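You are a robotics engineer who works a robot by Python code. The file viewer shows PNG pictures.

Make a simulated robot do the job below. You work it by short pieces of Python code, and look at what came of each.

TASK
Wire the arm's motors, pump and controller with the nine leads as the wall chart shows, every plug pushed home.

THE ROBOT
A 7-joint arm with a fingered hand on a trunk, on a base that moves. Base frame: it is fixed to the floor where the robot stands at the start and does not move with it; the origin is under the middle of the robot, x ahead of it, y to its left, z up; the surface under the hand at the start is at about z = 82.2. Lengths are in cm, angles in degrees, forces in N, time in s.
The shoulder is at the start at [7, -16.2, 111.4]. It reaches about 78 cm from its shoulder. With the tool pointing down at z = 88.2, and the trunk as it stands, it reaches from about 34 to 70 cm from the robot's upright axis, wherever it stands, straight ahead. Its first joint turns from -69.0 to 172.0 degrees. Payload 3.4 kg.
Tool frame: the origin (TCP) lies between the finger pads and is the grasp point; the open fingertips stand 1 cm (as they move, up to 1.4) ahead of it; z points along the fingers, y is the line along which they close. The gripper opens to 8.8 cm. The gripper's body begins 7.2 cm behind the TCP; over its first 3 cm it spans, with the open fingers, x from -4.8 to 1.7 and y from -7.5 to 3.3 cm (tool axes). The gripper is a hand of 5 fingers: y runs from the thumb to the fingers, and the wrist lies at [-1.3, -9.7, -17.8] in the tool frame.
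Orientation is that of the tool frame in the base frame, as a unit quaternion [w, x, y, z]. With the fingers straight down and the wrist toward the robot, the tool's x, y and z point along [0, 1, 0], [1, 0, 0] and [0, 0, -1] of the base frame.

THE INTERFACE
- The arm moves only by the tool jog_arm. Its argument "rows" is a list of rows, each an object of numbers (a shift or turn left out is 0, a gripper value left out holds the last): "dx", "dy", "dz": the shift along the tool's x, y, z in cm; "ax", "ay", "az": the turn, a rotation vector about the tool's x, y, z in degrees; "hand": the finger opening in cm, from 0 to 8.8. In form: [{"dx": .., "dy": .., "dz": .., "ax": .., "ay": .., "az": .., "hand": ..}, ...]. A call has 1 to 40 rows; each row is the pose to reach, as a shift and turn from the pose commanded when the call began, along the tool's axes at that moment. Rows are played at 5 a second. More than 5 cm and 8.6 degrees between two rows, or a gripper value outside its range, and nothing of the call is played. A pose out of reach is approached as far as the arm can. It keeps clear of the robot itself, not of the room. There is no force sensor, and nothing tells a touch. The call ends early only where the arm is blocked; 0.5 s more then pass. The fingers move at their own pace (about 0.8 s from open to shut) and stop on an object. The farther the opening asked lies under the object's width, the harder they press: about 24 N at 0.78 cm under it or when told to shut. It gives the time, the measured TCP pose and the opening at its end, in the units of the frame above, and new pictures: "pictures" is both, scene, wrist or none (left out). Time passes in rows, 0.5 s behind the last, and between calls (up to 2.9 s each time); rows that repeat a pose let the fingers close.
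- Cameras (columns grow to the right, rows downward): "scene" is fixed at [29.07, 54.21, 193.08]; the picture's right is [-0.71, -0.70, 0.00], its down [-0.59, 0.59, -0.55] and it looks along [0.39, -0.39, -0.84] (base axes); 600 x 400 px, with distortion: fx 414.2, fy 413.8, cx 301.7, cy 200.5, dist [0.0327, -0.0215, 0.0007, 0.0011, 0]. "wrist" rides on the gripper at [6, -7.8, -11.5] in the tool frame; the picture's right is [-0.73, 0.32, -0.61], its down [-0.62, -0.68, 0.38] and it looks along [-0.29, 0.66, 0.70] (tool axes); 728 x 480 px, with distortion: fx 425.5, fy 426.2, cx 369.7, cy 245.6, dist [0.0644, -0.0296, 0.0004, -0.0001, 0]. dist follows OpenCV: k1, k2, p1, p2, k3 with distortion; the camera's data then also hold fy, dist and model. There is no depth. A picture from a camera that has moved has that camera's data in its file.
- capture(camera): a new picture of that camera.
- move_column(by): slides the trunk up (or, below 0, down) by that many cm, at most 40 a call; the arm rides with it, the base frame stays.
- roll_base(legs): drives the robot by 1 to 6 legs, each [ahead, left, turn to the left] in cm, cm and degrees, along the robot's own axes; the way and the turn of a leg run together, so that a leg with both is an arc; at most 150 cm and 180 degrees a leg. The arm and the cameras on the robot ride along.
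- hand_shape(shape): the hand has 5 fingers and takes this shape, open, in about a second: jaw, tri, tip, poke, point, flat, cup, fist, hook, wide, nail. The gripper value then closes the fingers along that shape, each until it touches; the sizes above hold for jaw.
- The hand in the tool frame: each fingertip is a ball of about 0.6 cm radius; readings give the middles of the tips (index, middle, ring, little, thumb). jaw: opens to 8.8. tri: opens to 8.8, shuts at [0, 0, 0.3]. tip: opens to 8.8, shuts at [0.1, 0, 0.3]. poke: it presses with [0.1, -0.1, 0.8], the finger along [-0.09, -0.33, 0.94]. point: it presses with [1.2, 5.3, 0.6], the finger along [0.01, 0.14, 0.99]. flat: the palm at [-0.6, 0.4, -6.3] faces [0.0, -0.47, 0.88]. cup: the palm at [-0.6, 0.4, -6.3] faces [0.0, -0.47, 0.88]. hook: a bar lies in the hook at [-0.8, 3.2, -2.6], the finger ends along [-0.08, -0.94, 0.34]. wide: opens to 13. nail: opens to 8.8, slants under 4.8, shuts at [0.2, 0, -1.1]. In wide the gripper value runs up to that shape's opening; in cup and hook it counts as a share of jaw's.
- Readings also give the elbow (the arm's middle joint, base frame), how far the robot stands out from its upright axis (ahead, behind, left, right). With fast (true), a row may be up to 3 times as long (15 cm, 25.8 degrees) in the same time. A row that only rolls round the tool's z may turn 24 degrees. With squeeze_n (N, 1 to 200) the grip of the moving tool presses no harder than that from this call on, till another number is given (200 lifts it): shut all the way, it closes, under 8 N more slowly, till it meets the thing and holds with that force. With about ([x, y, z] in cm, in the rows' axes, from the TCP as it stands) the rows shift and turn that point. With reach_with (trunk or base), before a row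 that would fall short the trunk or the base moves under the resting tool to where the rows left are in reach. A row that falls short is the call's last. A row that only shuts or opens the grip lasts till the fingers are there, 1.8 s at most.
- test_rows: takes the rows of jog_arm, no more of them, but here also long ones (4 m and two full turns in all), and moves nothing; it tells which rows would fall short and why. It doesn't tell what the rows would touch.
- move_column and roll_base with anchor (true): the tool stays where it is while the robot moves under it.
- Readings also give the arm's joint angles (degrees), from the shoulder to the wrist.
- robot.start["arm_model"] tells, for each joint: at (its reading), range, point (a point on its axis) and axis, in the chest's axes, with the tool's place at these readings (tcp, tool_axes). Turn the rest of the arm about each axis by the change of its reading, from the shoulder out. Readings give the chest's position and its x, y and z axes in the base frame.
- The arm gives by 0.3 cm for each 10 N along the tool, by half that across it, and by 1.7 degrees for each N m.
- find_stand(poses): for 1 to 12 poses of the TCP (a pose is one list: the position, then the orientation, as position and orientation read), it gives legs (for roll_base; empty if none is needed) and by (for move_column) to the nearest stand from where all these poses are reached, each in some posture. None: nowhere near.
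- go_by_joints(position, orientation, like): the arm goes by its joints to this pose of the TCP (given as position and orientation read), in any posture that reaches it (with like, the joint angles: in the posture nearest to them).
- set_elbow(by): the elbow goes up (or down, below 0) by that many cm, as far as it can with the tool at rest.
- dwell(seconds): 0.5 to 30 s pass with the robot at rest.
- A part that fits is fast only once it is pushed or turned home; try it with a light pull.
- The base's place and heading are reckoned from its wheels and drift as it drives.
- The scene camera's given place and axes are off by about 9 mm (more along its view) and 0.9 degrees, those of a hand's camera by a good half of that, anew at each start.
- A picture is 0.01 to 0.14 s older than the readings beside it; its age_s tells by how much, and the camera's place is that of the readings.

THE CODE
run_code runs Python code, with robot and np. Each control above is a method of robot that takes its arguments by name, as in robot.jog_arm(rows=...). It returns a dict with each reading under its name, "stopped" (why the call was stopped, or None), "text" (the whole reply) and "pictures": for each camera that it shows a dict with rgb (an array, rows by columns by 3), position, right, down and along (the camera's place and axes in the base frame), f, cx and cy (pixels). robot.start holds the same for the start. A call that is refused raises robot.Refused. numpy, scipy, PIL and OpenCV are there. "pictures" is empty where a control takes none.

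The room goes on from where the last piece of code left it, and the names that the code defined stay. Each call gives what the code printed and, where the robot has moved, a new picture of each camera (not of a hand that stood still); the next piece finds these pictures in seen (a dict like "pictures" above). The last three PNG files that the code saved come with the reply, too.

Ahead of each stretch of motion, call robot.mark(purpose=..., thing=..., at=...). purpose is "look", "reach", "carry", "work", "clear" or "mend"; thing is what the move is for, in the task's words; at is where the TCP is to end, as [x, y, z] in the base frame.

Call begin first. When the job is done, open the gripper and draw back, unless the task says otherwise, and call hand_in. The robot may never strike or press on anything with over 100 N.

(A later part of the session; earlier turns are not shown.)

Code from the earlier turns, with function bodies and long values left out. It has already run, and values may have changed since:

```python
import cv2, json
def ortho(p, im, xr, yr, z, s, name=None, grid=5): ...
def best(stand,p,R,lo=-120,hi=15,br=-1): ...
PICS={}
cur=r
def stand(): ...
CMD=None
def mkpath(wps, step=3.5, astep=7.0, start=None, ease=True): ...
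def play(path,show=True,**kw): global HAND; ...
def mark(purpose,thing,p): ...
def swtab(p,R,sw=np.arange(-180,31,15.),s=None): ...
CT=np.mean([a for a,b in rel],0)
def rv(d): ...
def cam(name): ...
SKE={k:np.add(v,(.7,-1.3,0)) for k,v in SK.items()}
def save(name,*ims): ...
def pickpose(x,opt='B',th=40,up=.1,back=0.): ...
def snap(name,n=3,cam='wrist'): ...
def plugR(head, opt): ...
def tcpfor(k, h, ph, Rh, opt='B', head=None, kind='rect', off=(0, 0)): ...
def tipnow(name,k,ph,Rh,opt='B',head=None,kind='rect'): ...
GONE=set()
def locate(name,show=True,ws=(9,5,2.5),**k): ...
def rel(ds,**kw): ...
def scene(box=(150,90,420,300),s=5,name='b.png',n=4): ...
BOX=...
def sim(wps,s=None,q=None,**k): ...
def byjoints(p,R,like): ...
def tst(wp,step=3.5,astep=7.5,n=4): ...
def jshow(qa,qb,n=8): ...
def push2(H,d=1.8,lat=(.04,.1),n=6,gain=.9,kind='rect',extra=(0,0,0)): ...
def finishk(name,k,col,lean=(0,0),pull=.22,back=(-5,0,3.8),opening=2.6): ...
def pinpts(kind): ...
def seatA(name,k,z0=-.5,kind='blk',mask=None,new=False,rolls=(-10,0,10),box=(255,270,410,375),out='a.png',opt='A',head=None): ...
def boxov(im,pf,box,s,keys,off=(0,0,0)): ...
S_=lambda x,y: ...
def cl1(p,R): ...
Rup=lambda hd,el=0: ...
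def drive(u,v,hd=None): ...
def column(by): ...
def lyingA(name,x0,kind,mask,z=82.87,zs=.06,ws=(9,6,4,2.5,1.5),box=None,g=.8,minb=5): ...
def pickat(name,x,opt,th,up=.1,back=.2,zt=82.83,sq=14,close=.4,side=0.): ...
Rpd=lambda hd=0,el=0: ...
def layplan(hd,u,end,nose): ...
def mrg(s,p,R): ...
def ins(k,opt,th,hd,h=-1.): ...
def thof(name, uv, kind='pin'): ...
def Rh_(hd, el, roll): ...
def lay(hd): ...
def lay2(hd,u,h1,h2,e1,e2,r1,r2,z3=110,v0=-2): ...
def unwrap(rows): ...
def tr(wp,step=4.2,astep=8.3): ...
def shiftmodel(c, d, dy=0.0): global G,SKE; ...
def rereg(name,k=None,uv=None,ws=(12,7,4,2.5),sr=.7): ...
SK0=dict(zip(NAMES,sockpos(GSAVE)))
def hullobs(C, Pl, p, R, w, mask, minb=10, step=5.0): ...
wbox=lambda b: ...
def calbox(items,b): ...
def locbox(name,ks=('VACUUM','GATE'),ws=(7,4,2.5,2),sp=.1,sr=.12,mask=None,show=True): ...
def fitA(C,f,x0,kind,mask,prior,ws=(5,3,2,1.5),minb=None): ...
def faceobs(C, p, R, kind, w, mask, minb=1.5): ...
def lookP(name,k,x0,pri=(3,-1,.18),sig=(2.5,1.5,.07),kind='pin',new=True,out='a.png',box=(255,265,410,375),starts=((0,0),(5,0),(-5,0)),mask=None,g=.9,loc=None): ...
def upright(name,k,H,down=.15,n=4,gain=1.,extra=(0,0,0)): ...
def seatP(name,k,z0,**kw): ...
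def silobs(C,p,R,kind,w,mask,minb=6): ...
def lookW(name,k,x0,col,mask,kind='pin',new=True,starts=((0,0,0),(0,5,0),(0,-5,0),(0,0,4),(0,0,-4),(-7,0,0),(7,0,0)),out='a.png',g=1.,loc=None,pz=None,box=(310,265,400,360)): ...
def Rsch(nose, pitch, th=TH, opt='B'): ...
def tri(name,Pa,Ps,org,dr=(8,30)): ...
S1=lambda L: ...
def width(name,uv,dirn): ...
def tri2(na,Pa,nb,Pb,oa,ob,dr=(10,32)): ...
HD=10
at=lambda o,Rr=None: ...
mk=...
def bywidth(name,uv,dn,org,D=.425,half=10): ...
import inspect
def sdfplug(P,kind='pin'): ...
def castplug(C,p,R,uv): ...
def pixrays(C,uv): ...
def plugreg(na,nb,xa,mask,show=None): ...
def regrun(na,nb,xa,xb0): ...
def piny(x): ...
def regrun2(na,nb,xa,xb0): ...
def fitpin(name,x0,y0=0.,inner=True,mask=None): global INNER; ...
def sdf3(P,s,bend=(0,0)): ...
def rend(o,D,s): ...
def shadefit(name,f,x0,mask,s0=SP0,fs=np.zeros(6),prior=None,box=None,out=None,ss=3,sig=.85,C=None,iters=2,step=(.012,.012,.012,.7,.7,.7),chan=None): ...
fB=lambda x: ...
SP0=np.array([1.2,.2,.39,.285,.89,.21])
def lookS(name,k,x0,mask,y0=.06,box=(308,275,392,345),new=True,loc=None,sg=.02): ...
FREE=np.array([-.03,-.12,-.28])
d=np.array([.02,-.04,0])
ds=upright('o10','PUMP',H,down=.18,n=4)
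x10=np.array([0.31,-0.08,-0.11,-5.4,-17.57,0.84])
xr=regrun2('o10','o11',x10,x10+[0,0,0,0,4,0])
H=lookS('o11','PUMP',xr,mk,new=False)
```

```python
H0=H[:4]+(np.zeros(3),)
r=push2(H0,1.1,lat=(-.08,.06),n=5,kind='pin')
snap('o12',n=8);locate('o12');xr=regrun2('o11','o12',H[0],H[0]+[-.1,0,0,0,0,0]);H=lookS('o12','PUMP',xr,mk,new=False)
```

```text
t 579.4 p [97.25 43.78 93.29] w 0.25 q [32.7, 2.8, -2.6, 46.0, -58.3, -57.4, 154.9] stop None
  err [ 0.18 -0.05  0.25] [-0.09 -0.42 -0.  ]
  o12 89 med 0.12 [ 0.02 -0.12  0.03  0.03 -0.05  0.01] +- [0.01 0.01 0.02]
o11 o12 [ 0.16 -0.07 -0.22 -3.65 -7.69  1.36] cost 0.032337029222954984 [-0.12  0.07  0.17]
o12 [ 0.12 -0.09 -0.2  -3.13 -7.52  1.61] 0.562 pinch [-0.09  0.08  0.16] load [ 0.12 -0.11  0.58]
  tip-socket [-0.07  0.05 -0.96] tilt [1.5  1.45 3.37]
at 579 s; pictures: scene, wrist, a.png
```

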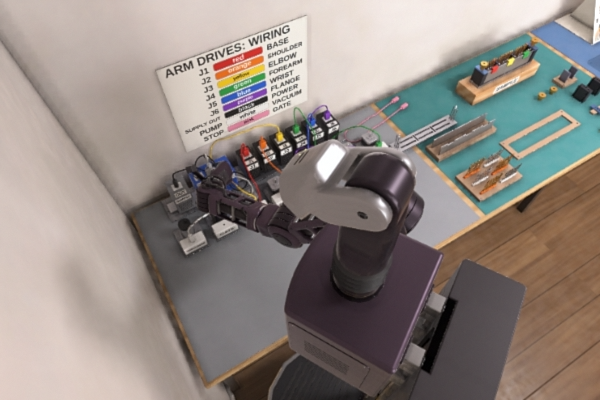

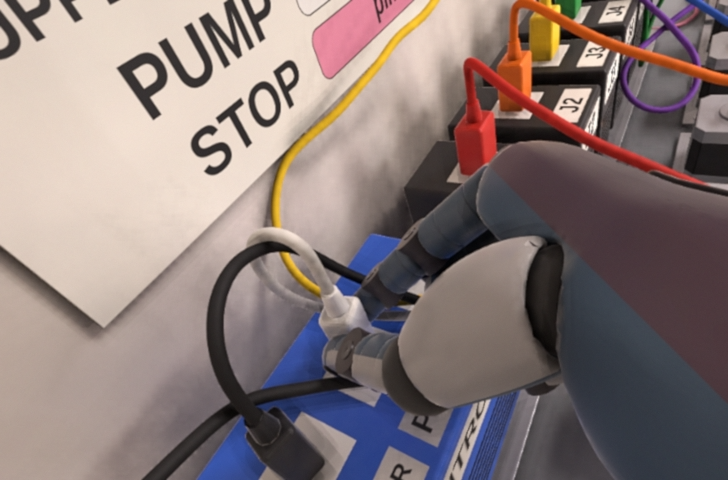

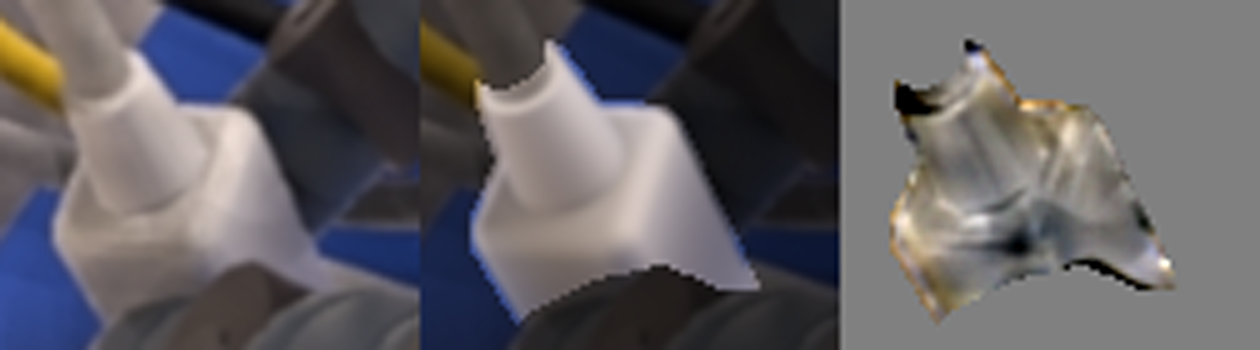

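```python
H0=H[:4]+(np.zeros(3),)
r=push2(H0,.85,lat=(-.08,.1),n=4,kind='pin')
snap('o13',n=8);locate('o13');mk2=mk|np.roll(mk,-4,0);xr=regrun2('o12','o13',H[0],H[0]+[-.05,0,0,0,0,0]);H=lookS('o13','PUMP',xr,mk2,new=False)
```

```text
t 580.5 p [97.09 43.64 92.74] w 0.24 q [33.3, 2.8, -3.2, 43.3, -59.6, -56.6, 157.4] stop None
  err [ 0.09 -0.27  0.55] [-0.21 -0.61  0.04]
  o13 83 med 0.13 [ 0.04 -0.08 -0.02  0.07 -0.07  0.01] +- [0.01 0.01 0.02]
o12 o13 [ 0.04 -0.08 -0.26 -2.37 -6.93  2.19] cost 0.028731620844329665 [-0.    0.07  0.2 ]
o13 [ 0.04 -0.08 -0.26 -3.03 -6.94  2.09] 0.506 pinch [0.   0.07 0.2 ] load [ 0.11 -0.17  0.88]
  tip-socket [-0.06  0.05 -1.41] tilt [1.06 0.56 3.27]
at 580 s; pictures: scene, wrist, a.png
```

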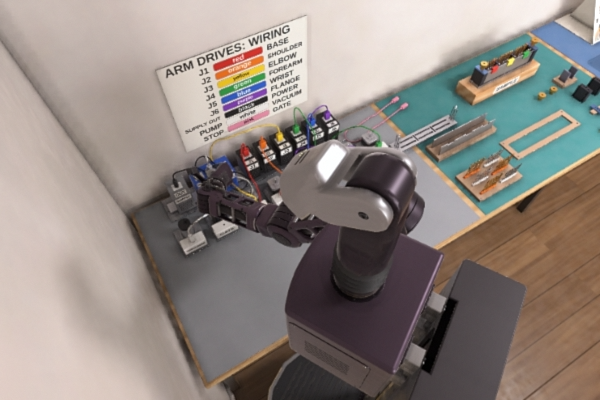

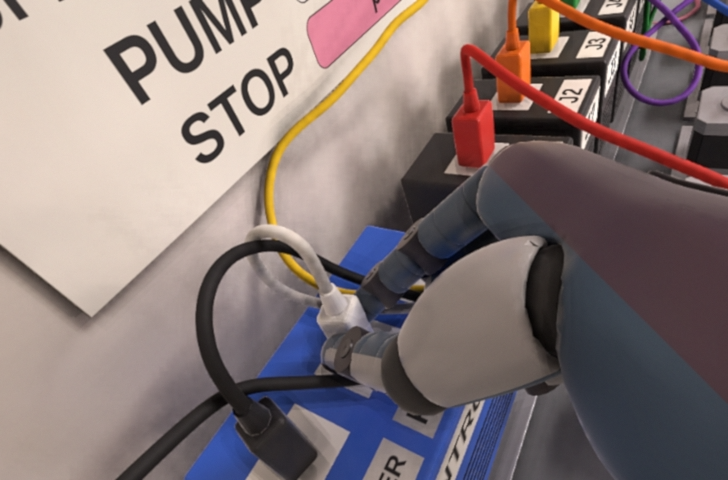

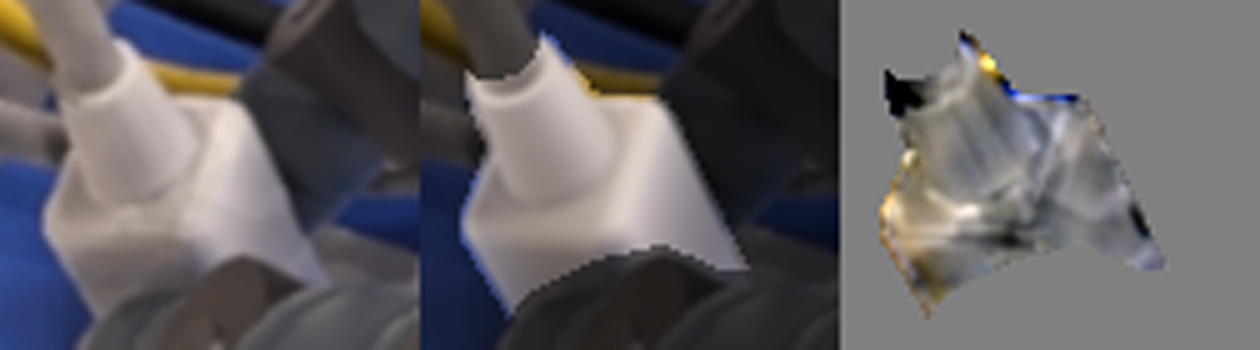

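```python
def seatS(name,k,x0,mask,opt='B',head=None,box=None,out='a.png',L=2.795,s0=None):
    Rw_=plugR(HD if head is None else head,opt);f=lambda x:(SKE[k]+[x[0],x[1],0]-(rv(x[3:6])@Rw_)[:,0]*(L+x[2]),rv(x[3:6])@Rw_);O=[]
    z,s,c,sd=shadefit(name,f,np.array(x0,float),mask,s0=SP0 if s0 is None else s0,prior=lambda x:[x[0]/.01,x[1]/.01,x[3]/.4,x[4]/.4],box=box,out=O,C=cam(name));print(name,k,'axis,depth,tilt',z,round(c,3));save(out,O[0]);return z
z=seatS('o13','PUMP',[0,0,-1.45,0,0,3],mk2,box=(308,272,392,345))
z=seatS('o12','PUMP',[0,0,-1.0,0,0,3],mk2,box=(308,272,392,345),out='b.png')
```

```text
o13 PUMP axis,depth,tilt [ 0.01 -0.01 -1.45  0.87 -0.01  3.72] 0.505
o12 PUMP axis,depth,tilt [ 0.01  0.   -0.95  0.89  0.28  2.94] 0.518
at 580 s; pictures: a.png, b.png
```

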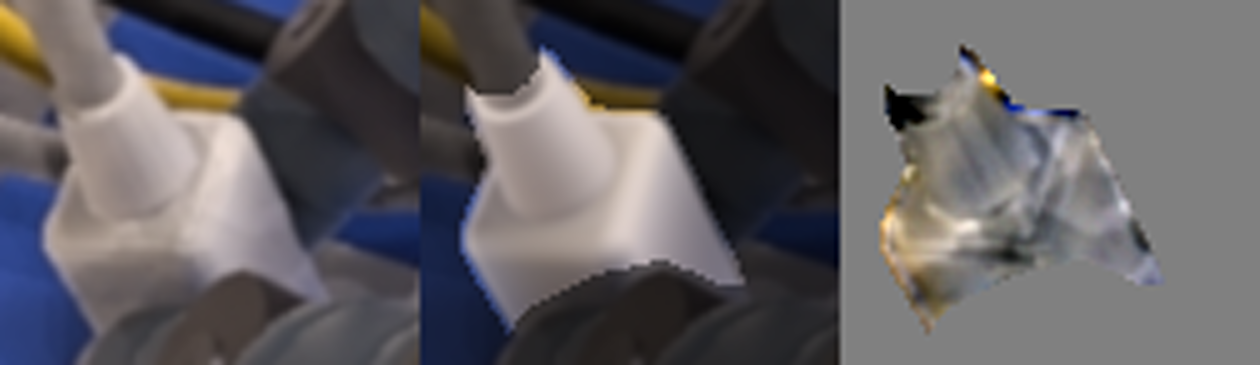

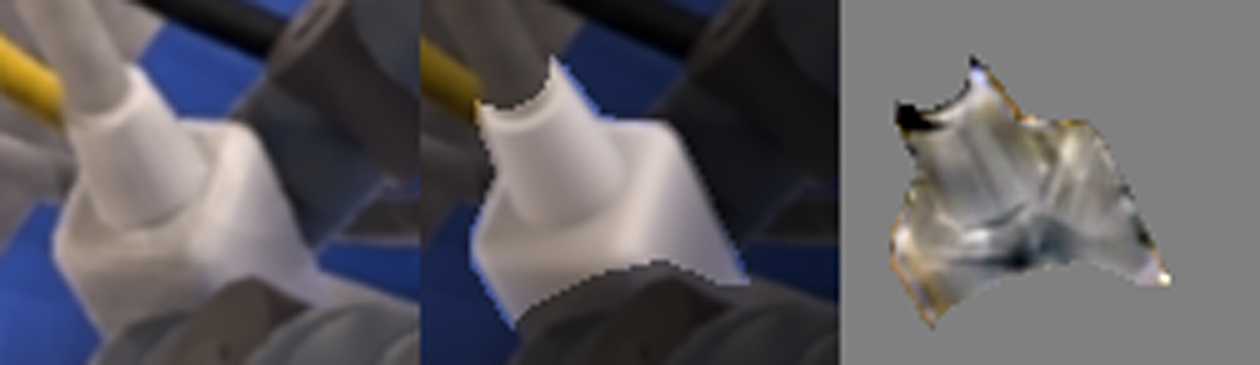

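```python
mark('work','light pull on the white plug in PUMP',CMD[0]+[0,0,1.3])
p2,R2,back=finishk('o13','PUMP','white',pull=.3)
snap('o14',n=8);locate('o14');xr=regrun2('o13','o14',H[0],H[0]+[.25,0,0.05,0,0,0]);t,e=tipnow('o14','PUMP',*fB(xr),'B',HD,'pin');print('load',PICS['o14']['fit'][0]-CMD[0]-FREE)
z=seatS('o14','PUMP',[0,0,-1.42,0,0,3],mk,box=(308,272,392,345))
```

```text
t 581.5 p [97.17 43.77 92.94] w 0.17 q [32.2, 2.7, -2.3, 47.0, -57.8, -57.8, 153.8] stop None
  err [ 0.06  0.03 -0.58] [-0.09  0.31 -0.03]
  pull raw [ 0.06  0.03 -0.58]
  o14 85 med 0.16 [ 0.   -0.11  0.07 -0.04 -0.04  0.01] +- [0.01 0.01 0.02]
o13 o14 [ 0.27 -0.07 -0.19 -4.89 -5.84  2.28] cost 0.041164307458195964 [-0.23  0.06  0.15]
  tip-socket [-0.02  0.03 -1.4 ] tilt [1.06 0.35 5.06]
load [ 0.08 -0.01 -0.19]
o14 PUMP axis,depth,tilt [ 0.   -0.01 -1.4   0.69  0.01  3.66] 0.566
at 582 s; pictures: scene, wrist, a.png
```

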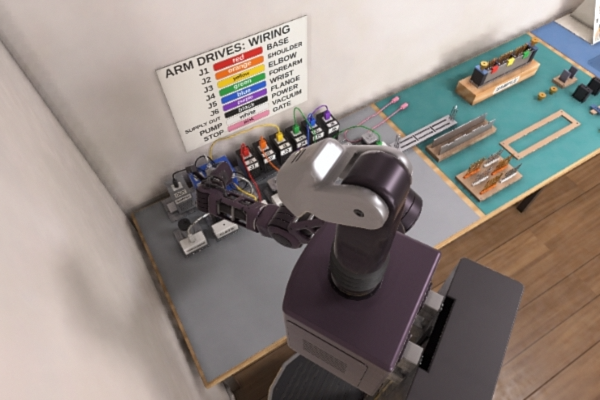

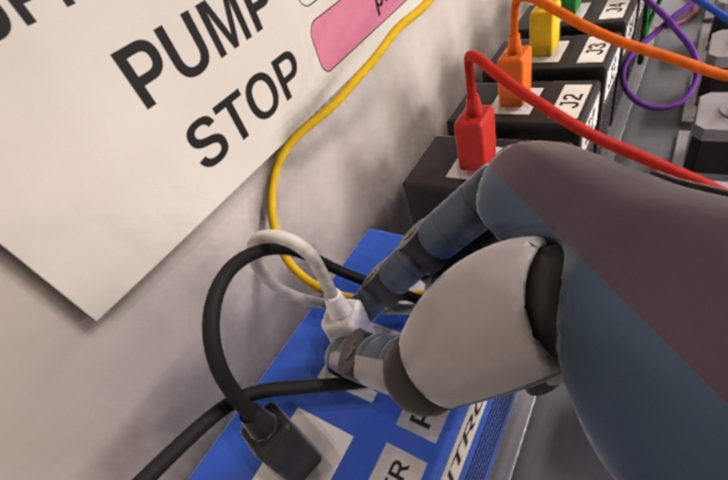

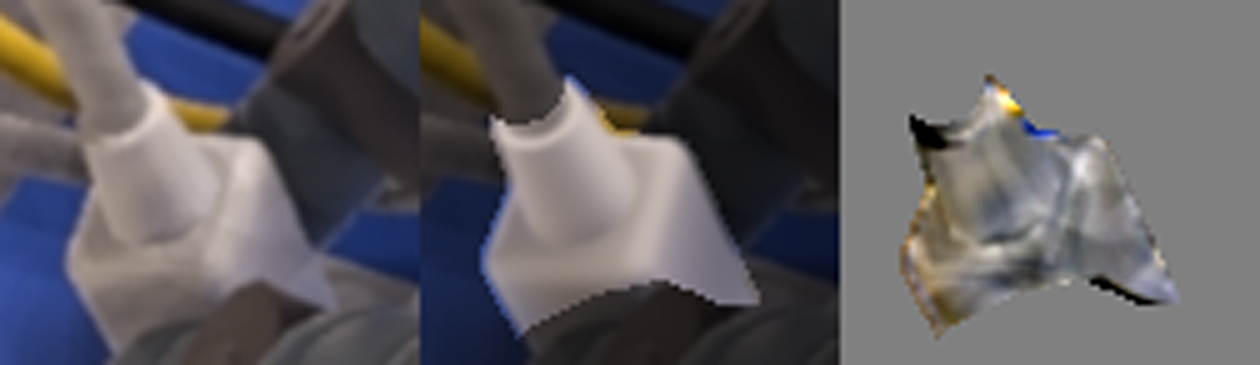

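```python
p,R=CMD;mark('clear','white lead plug in PUMP',p+back)
r=play([(p+[0,0,-.15],R,1.3),(p+[0,0,-.15],R,2.4),(p+back*.12+[0,0,-.1],R,2.5),(p+back*.35,R,2.5),(p+back*.65,R,2.5),(p+back,R,2.5)])
GONE.add('PUMP')
snap('o15',n=6);locate('o15');save('a.png',cv2.resize(PICS['o15']['rgb'],None,fx=2,fy=2,interpolation=cv2.INTER_CUBIC))
```

```text
t 583.6 p [92.27 43.02 97.36] w 2.32 q [19.6, 0.3, -0.7, 76.5, -53.5, -67.5, 138.0] stop None
  err [0.09 0.15 0.04] [-0.07  0.21 -0.03]
  o15 147 med 0.12 [-0.03 -0.08 -0.04  0.02 -0.05  0.07] +- [0.02 0.01 0.03]
at 584 s; pictures: scene, wrist, a.png
```

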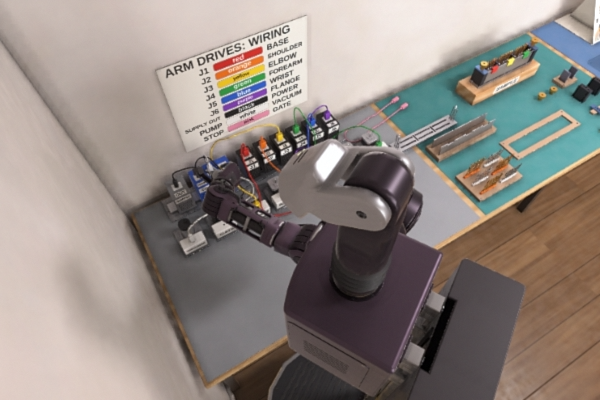

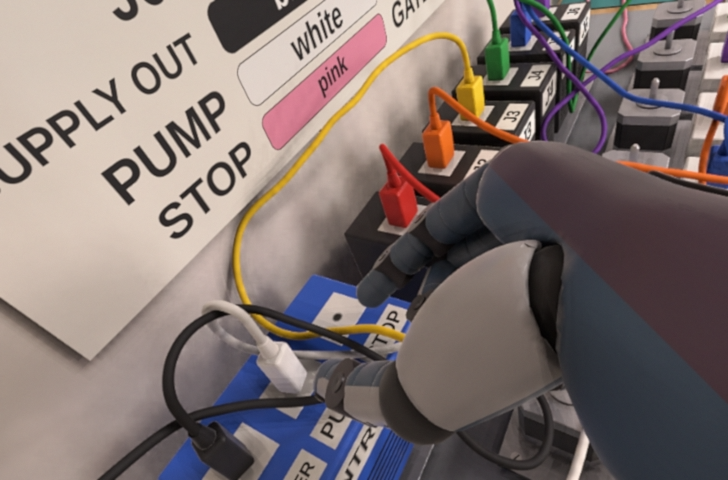

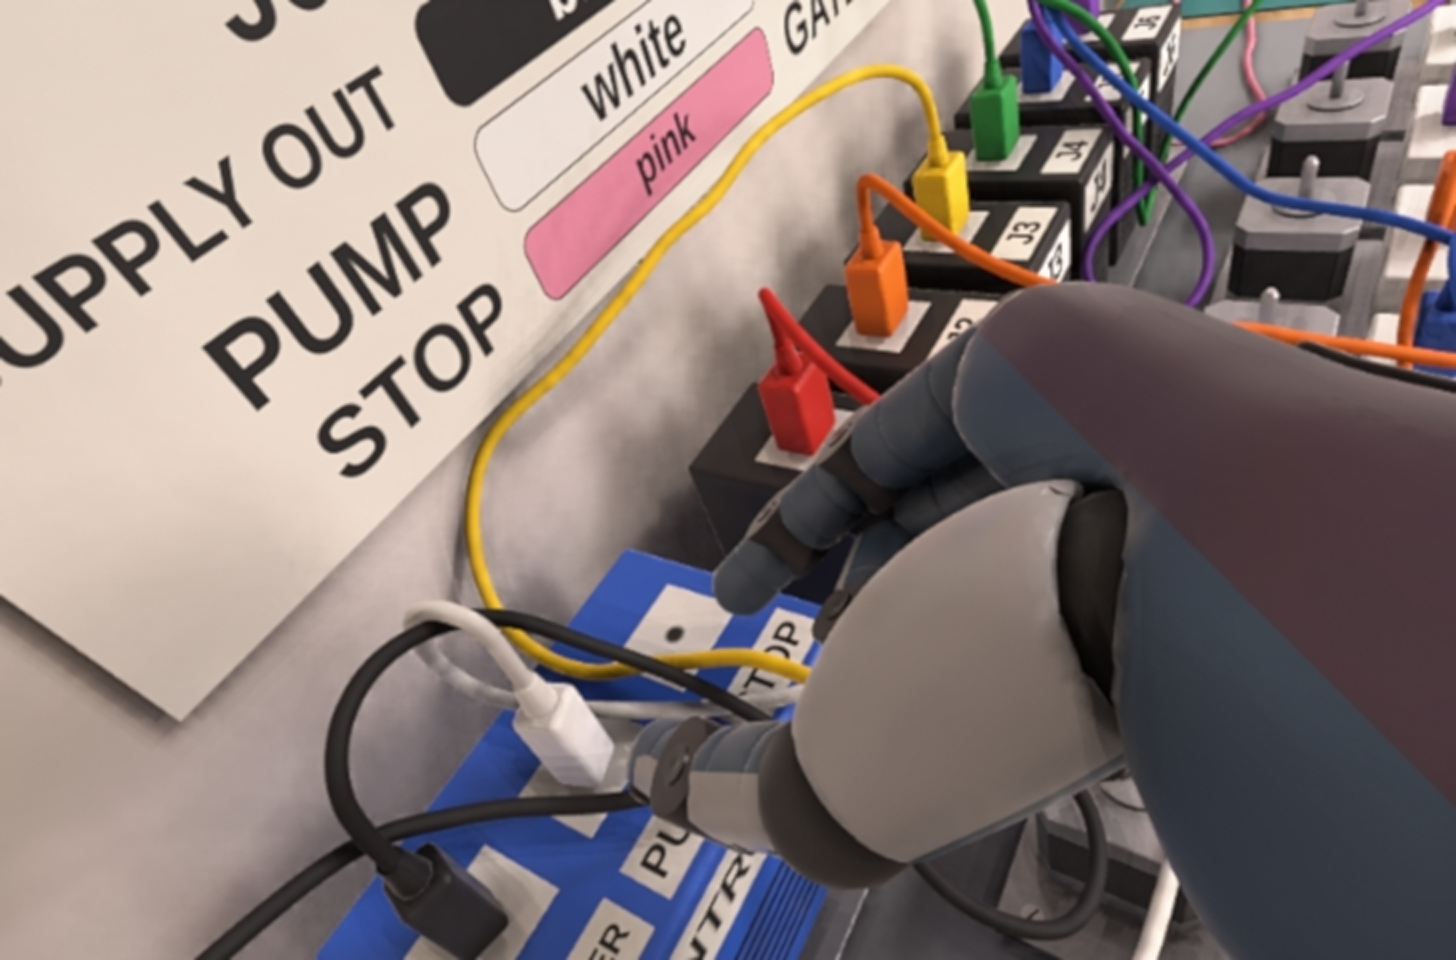

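```python
m15=np.zeros((480,728),bool);m15[355:,312:]=True
z=seatS('o15','PUMP',[0,0,-1.4,0,0,3],m15,out='c.png')
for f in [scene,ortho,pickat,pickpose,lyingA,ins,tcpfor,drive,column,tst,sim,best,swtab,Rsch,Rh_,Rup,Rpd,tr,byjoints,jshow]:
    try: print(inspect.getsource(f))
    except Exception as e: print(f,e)
print(BOX)
```

```text
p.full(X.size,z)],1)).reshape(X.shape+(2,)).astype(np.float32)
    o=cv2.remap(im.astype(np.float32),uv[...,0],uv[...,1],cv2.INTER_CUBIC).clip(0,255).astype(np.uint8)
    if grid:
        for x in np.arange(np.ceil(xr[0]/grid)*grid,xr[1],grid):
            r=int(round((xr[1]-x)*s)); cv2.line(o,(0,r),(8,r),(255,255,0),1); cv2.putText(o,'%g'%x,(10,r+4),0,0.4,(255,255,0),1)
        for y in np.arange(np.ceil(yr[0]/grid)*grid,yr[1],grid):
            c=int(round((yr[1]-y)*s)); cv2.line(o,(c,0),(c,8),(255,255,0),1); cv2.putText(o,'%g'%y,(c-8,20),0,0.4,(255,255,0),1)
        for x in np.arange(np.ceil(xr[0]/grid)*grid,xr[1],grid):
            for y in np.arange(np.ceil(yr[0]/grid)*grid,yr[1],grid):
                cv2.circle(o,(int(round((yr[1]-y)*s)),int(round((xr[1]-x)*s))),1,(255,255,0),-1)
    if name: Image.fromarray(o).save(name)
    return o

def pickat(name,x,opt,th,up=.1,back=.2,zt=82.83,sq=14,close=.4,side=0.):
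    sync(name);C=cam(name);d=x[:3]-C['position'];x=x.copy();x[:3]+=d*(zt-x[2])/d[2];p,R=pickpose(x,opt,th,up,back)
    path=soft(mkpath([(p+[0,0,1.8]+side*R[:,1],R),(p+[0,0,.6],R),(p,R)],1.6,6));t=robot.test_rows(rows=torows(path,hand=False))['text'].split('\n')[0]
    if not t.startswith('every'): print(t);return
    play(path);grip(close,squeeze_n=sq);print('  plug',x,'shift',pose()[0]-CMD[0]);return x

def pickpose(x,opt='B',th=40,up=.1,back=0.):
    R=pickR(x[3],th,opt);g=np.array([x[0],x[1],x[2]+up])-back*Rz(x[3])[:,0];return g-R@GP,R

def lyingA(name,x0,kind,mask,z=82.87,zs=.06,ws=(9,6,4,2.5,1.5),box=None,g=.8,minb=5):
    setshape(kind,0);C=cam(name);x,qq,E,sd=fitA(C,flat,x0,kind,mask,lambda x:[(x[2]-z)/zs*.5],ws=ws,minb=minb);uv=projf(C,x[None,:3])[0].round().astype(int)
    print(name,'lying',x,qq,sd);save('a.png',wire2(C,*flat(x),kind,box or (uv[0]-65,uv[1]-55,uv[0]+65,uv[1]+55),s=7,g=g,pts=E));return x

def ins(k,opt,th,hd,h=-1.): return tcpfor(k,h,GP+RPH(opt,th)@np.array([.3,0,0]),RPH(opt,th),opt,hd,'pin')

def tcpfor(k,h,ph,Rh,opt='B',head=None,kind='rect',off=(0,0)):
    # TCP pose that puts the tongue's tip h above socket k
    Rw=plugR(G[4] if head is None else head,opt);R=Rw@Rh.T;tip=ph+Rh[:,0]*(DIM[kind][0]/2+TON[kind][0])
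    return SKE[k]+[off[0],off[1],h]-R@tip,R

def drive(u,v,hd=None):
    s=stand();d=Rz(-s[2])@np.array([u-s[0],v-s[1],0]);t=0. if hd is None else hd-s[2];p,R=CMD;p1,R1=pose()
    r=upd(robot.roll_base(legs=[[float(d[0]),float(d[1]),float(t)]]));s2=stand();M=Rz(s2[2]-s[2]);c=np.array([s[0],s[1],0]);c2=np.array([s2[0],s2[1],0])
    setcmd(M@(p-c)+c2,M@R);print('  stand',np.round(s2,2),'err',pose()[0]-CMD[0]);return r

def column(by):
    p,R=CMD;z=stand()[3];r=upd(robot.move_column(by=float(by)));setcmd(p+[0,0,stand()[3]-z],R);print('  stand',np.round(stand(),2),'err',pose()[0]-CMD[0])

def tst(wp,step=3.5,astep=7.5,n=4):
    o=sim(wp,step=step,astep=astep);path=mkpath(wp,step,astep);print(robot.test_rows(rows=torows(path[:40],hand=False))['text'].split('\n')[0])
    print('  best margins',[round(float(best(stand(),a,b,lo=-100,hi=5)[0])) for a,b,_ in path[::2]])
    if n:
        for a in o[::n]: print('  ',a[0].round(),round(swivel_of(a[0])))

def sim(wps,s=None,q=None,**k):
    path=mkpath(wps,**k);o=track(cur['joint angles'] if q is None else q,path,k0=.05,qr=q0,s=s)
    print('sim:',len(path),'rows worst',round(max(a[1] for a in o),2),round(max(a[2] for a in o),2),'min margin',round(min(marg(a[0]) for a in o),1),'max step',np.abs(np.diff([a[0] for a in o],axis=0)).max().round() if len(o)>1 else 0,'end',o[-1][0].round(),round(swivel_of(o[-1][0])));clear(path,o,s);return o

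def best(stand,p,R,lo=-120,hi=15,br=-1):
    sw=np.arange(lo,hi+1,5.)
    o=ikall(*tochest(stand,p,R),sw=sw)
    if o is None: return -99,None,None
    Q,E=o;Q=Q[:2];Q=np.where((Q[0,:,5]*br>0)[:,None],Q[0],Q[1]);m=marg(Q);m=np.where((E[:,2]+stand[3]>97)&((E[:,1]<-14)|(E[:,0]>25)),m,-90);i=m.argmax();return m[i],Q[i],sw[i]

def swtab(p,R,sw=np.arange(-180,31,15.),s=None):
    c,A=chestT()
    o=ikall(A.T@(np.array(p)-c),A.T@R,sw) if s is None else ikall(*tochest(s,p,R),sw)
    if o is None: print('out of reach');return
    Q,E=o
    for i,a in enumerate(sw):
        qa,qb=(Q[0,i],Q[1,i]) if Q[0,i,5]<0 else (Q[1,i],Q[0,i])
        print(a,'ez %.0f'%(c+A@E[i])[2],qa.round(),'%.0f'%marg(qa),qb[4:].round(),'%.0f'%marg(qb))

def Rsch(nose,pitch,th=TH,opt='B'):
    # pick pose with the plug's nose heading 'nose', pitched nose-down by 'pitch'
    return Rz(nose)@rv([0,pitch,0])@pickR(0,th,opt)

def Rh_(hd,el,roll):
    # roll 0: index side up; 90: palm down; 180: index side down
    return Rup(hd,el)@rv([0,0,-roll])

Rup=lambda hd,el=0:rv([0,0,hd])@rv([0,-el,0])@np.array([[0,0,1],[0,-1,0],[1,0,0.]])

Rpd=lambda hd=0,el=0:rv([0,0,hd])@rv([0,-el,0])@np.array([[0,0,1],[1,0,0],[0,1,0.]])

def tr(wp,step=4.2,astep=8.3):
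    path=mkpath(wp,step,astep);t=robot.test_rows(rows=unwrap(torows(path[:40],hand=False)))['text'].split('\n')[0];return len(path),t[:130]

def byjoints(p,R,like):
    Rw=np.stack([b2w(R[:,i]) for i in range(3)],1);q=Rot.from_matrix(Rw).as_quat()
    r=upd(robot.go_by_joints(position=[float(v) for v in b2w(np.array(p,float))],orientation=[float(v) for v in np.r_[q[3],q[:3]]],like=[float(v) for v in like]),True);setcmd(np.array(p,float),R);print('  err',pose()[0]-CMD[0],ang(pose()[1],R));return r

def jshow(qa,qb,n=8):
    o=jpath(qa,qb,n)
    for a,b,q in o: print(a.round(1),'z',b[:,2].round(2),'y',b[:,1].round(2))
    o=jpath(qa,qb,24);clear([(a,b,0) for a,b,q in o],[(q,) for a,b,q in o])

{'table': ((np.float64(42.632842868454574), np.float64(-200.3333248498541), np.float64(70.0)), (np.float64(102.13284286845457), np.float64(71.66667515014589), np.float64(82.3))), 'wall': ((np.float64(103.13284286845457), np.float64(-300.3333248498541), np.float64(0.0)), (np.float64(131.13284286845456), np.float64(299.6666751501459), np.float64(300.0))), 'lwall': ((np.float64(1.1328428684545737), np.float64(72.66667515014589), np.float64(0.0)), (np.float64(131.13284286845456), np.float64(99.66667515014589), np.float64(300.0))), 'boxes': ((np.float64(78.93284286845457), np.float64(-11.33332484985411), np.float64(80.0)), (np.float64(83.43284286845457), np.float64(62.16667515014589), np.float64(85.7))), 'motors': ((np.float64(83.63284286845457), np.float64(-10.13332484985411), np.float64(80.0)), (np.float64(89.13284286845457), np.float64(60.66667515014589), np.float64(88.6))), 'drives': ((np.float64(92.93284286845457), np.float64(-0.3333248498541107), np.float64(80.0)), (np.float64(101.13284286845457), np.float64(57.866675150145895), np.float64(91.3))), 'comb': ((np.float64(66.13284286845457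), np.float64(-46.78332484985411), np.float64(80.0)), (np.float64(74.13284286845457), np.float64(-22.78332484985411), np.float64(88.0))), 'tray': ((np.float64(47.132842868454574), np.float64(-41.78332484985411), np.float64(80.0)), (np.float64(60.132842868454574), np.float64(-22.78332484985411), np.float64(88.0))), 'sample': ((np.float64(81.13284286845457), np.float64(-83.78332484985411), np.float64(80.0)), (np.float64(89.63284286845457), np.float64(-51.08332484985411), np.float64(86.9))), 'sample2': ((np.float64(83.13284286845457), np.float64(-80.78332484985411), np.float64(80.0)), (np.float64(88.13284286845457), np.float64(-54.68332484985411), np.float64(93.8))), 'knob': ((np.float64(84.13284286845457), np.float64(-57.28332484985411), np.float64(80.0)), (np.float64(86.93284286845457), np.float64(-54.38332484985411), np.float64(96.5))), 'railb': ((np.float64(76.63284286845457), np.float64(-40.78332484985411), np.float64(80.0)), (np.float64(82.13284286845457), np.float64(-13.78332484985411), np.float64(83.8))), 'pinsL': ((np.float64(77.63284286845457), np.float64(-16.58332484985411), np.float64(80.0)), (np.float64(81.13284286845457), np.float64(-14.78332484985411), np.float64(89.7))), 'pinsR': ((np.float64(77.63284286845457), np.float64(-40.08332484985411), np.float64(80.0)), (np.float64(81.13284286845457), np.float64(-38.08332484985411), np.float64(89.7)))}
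at 584 s; pictures: c.png
```

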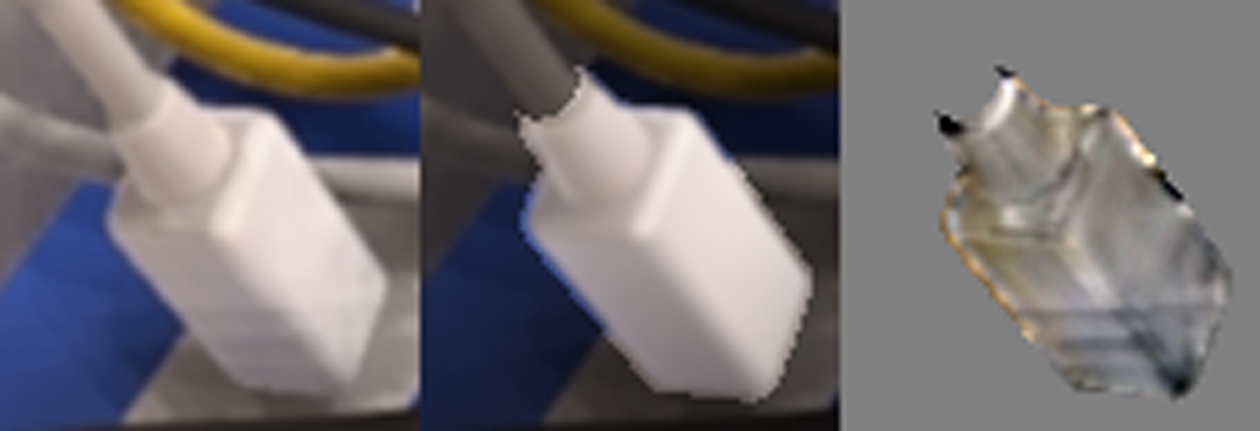

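```python
print(z)
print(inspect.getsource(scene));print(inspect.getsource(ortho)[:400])
print(stand(),cur['joint angles'])
scene((330,80,450,200),8,'a.png')
```

```text
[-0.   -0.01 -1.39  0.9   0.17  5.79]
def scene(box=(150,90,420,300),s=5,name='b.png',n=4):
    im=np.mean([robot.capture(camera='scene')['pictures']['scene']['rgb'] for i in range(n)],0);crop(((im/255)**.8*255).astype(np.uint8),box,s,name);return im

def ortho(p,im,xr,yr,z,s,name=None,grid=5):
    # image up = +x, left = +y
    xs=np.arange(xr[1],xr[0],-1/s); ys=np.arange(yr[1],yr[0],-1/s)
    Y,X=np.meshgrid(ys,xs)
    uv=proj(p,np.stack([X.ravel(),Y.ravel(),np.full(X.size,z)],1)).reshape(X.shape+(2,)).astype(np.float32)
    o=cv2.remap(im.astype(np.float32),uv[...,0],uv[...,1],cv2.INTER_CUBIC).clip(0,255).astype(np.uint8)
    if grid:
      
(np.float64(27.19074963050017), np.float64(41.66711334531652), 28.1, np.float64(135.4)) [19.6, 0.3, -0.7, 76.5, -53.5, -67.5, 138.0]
at 584 s; pictures: a.png
```

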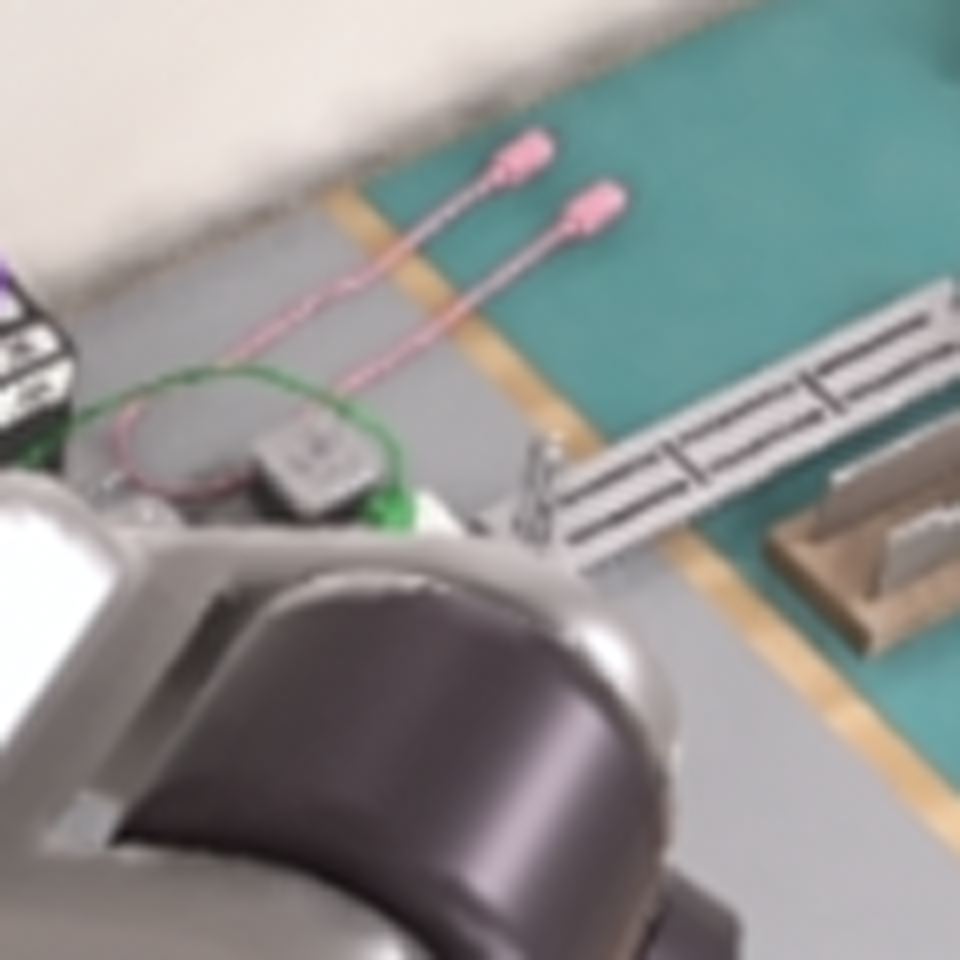

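```python
scene((150,150,300,270),7,'a.png')
s=stand()
for opt,hds in(('B',(-10,0,10,20,30)),('A',(-30,-15,0,15))):
  for k in('GATE','STOP'):
    for v,zc in((45,135),(41.7,135),(41.7,128),(41.7,139),(35,135),(30,130),(22,130)):
        print(opt,k,v,zc,[[int(round(best((27.2,v,28.1,zc),*ins(k,opt,th,hd,h),lo=-100,hi=5)[0])) for th,h in((40,-1),(45,2))] for hd in hds])
```

```text
B GATE 45 135 [[-12, -16], [-3, -9], [8, 2], [19, 11], [26, 22]]
B GATE 41.7 135 [[-15, -20], [-9, -13], [3, -3], [15, 8], [24, 18]]
B GATE 41.7 128 [[-26, -29], [-17, -23], [-6, -13], [7, -1], [17, 8]]
B GATE 41.7 139 [[-99, -12], [-5, -9], [4, 2], [15, 14], [22, 22]]
B GATE 35 135 [[-99, -11], [-4, -15], [-9, -12], [4, -1], [18, 10]]
B GATE 30 130 [[-99, -13], [-7, -14], [-12, -18], [-10, -15], [4, -3]]
B GATE 22 130 [[-99, -99], [-99, -99], [-99, -99], [1, 1], [6, -1]]
B STOP 45 135 [[11, 6], [19, 12], [26, 20], [31, 26], [37, 30]]
B STOP 41.7 135 [[-99, 5], [17, 10], [24, 18], [30, 25], [36, 28]]
B STOP 41.7 128 [[1, -5], [8, 2], [16, 8], [24, 14], [28, 20]]
B STOP 41.7 139 [[-99, -99], [-99, 17], [20, 24], [29, 28], [37, 33]]
B STOP 35 135 [[-99, -99], [-99, 10], [21, 15], [26, 22], [31, 25]]
B STOP 30 130 [[-99, -99], [-99, 4], [14, 7], [19, 14], [25, 20]]
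B STOP 22 130 [[-99, -99], [-99, -99], [-99, -99], [-99, 14], [21, 17]]
A GATE 45 135 [[40, 36], [51, 44], [55, 48], [61, 54]]
A GATE 41.7 135 [[38, 33], [48, 42], [56, 49], [62, 54]]
A GATE 41.7 128 [[30, 23], [37, 29], [41, 36], [46, 41]]
A GATE 41.7 139 [[41, 38], [52, 49], [63, 59], [64, 64]]
A GATE 35 135 [[33, 30], [44, 39], [55, 50], [64, 58]]
A GATE 30 130 [[26, 22], [35, 29], [46, 41], [59, 53]]
A GATE 22 130 [[22, 19], [31, 28], [43, 40], [48, 51]]
A STOP 45 135 [[52, 50], [65, 68], [53, 60], [26, 37]]
A STOP 41.7 135 [[49, 47], [65, 65], [57, 63], [30, 41]]
A STOP 41.7 128 [[40, 41], [59, 57], [69, 66], [45, 45]]
A STOP 41.7 139 [[56, 52], [53, 61], [40, 53], [7, 31]]
A STOP 35 135 [[46, 43], [61, 59], [56, 61], [36, 48]]
A STOP 30 130 [[37, 37], [52, 51], [64, 64], [54, 54]]
A STOP 22 130 [[38, 37], [48, 50], [52, 55], [44, 48]]
at 584 s; pictures: a.png
```

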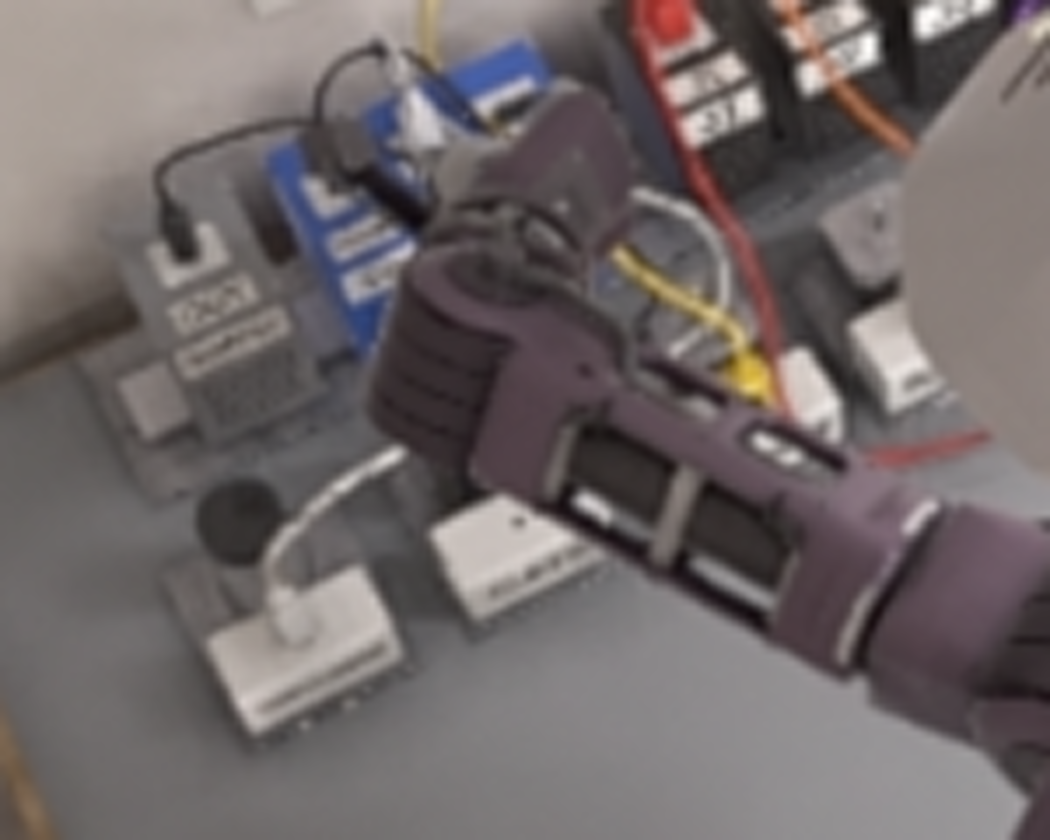

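```python
# old frame -> current frame
A0=np.array([SK0[k][:2] for k in SKE]);A1=np.array([SKE[k][:2] for k in SKE]);Mx=np.linalg.lstsq(np.c_[A0,np.ones(len(A0))],A1,rcond=None)[0]
o2c=lambda p:np.r_[np.r_[p[:2],1]@Mx,p[2:]]
PK=o2c(np.array([92.55,-29.45,82.85]));print(PK,o2c(np.array([96.9,-28.8,82.85])),o2c(np.array([101.5,-40,82.])),o2c(np.array([78.3,-15.3,89.7])))
for v in (10,14,18,22):
    print(v,[[int(round(best((27.2,v,28.1,zc),*pickpose(np.r_[PK+[0,0,h],-83],'B',40,.1,.3),lo=-100,hi=5)[0])) for h in(0,8)] for zc in(112,116,120,124,128,132)])
p,R=pickpose(np.r_[PK,-83],'B',40,.1,.3);print(p,'cam',p+R@CT,'wrist',p+R@[-1.3,-9.7,-17.8]);print(R)
```

```text
[ 92.73 -29.95  82.85] [ 97.09 -29.35  82.85] [101.57 -40.6   82.  ] [ 78.64 -15.65  89.7 ]
10 [[31, 24], [34, 28], [38, 31], [43, 34], [45, 38], [22, 43]]
14 [[37, 27], [41, 34], [45, 37], [48, 41], [32, 45], [-99, 48]]
18 [[44, 31], [48, 39], [48, 44], [34, 48], [-99, 48], [-99, 34]]
22 [[51, 37], [43, 47], [31, 51], [-99, 43], [-99, 31], [-99, -99]]
[ 92.68 -29.48  83.16] cam [ 83.44 -18.6   88.09] wrist [ 81.78 -20.3   97.63]
[[-0.09  0.99  0.08]
 [ 0.76  0.12 -0.64]
 [-0.64  0.   -0.77]]
at 584 s; pictures: none, as the robot has not moved
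```

```python
pg,Rg_=pickpose(np.r_[PK,-83],'B',40,.1,.3);s=stand();dv,dz=18-s[1],120-s[3]
pe=pg+[-.5,1.5,11]-[0,dv,dz];print(pe)
p,R=CMD
for (n1,p1),(n2,p2_) in(((-150,80),(-110,45)),((-140,60),(-105,25)),((-160,60),(-125,20)),((-130,85),(-95,50))):
    wp=[(np.array([87,38,106.]),Rsch(n1,p1,40),2.5),(np.array([87,16,113.]),Rsch(n2,p2_,40),2.5),(pe,Rg_,2.5)]
    o=sim(wp,step=4.2,astep=7.5);print(tr(wp))
```

```text
[ 92.18  -4.32 109.56]
sim: 20 rows worst 0.0 0.0 min margin 0.0 max step 27.0 end [ 29.  35.  56.  72.  -4. -64. -58.] 7
clear: {}
(18, 'every row is in reach')
sim: 20 rows worst 0.0 0.0 min margin 0.0 max step 18.0 end [ 26.  36.  53.  72.  -2. -64. -55.] 2
clear: {}
(19, "would fall short: row 7, 8, 9, 10, 11, 12, 13 (row 7: the arm would meet the robot's body; short by 1.6 cm and 7.0 degrees; anothe")
sim: 21 rows worst 0.0 0.0 min margin 0.0 max step 15.0 end [ 17.  43.  44.  72.   7. -63. -42.] -16
clear: {}
(19, "would fall short: row 4, 5, 6, 7, 8, 9, 10, 11, 12 (row 4: the arm would meet the robot's body; short by 0.4 cm and 1.0 degrees; a")
sim: 22 rows worst 0.0 0.0 min margin 7.6 max step 18.0 end [-12.  69.  19.  72.  30. -52.  -2.] -73
clear: {}
(20, 'every row is in reach')
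at 584 s; pictures: scene, wrist
```

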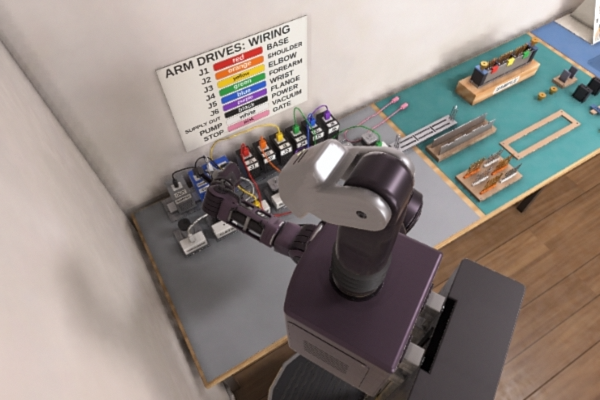

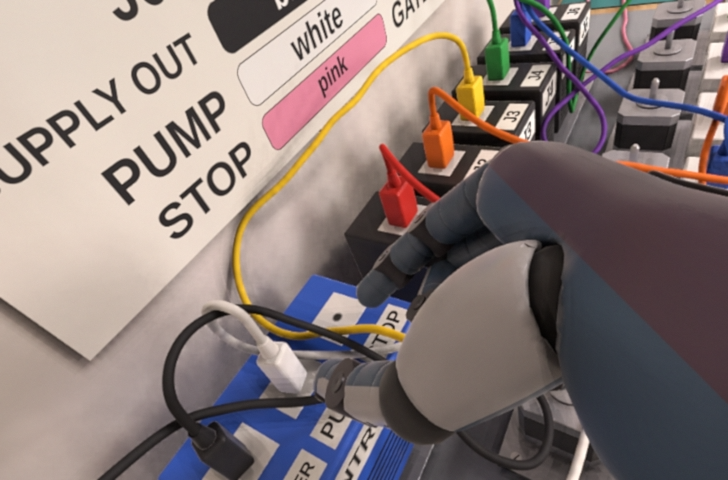

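```python
import itertools
res_=[]
for u1,z1,(n1,p1),u2,(n2,p2_) in itertools.product((88,92),(105,),((-150,90),(-130,85),(-115,85),(-140,75)),(88,93),((-95,50),(-83,55),(-100,35),(-83,35),(-110,60))):
    wp=[(np.array([u1,38,z1]),Rsch(n1,p1,40),2.5),(np.array([u2,17,110.]),Rsch(n2,p2_,40),2.5),(pe,Rg_,2.5)]
    path=mkpath(wp,4.2,7.5);m=[best(stand(),a,b,lo=-100,hi=0)[0] for a,b,_ in path[::2]];res_.append((round(min(m)),u1,z1,n1,p1,u2,n2,p2_,len(path)))
res_.sort(reverse=True)
for a in res_[:6]:
    _,u1,z1,n1,p1,u2,n2,p2_,_=a;print(a);wp=[(np.array([u1,38,z1]),Rsch(n1,p1,40),2.5),(np.array([u2,17,110.]),Rsch(n2,p2_,40),2.5),(pe,Rg_,2.5)];o=sim(wp,step=4.2,astep=7.5);print(tr(wp))
```

```text
(18, 92, 105, -115, 85, 93, -110, 60, 24)
sim: 24 rows worst 0.0 0.0 min margin 13.8 max step 11.0 end [ 26.  91. -53.  72.  40. -37.  28.] -114
clear: {}
(23, 'every row is in reach')
(18, 92, 105, -115, 85, 88, -83, 35, 23)
sim: 23 rows worst 0.0 0.0 min margin 13.7 max step 11.0 end [ 28.  91. -55.  72.  40. -37.  28.] -114
clear: {}
(22, 'every row is in reach')
(18, 92, 105, -115, 85, 88, -95, 50, 23)
sim: 23 rows worst 0.0 0.0 min margin 13.7 max step 14.0 end [ 21.  91. -49.  72.  40. -37.  28.] -114
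clear: {}
(21, 'every row is in reach')
(18, 92, 105, -115, 85, 88, -100, 35, 22)
sim: 22 rows worst 0.0 0.0 min margin 13.7 max step 10.0 end [ 26.  91. -53.  72.  40. -37.  28.] -114
clear: {}
(21, 'every row is in reach')
(18, 92, 105, -115, 85, 88, -110, 60, 24)
sim: 24 rows worst 0.0 0.0 min margin 13.8 max step 20.0 end [-14.  94. -18.  72.  40. -35.  32.] -119
clear: {}
(23, 'every row is in reach')
(17, 92, 105, -115, 85, 93, -83, 55, 24)
sim: 24 rows worst 0.0 0.0 min margin 13.7 max step 23.0 end [ 32.  91. -59.  72.  40. -37.  28.] -114
clear: {}
(21, 'every row is in reach')
at 584 s; pictures: scene, wrist
```

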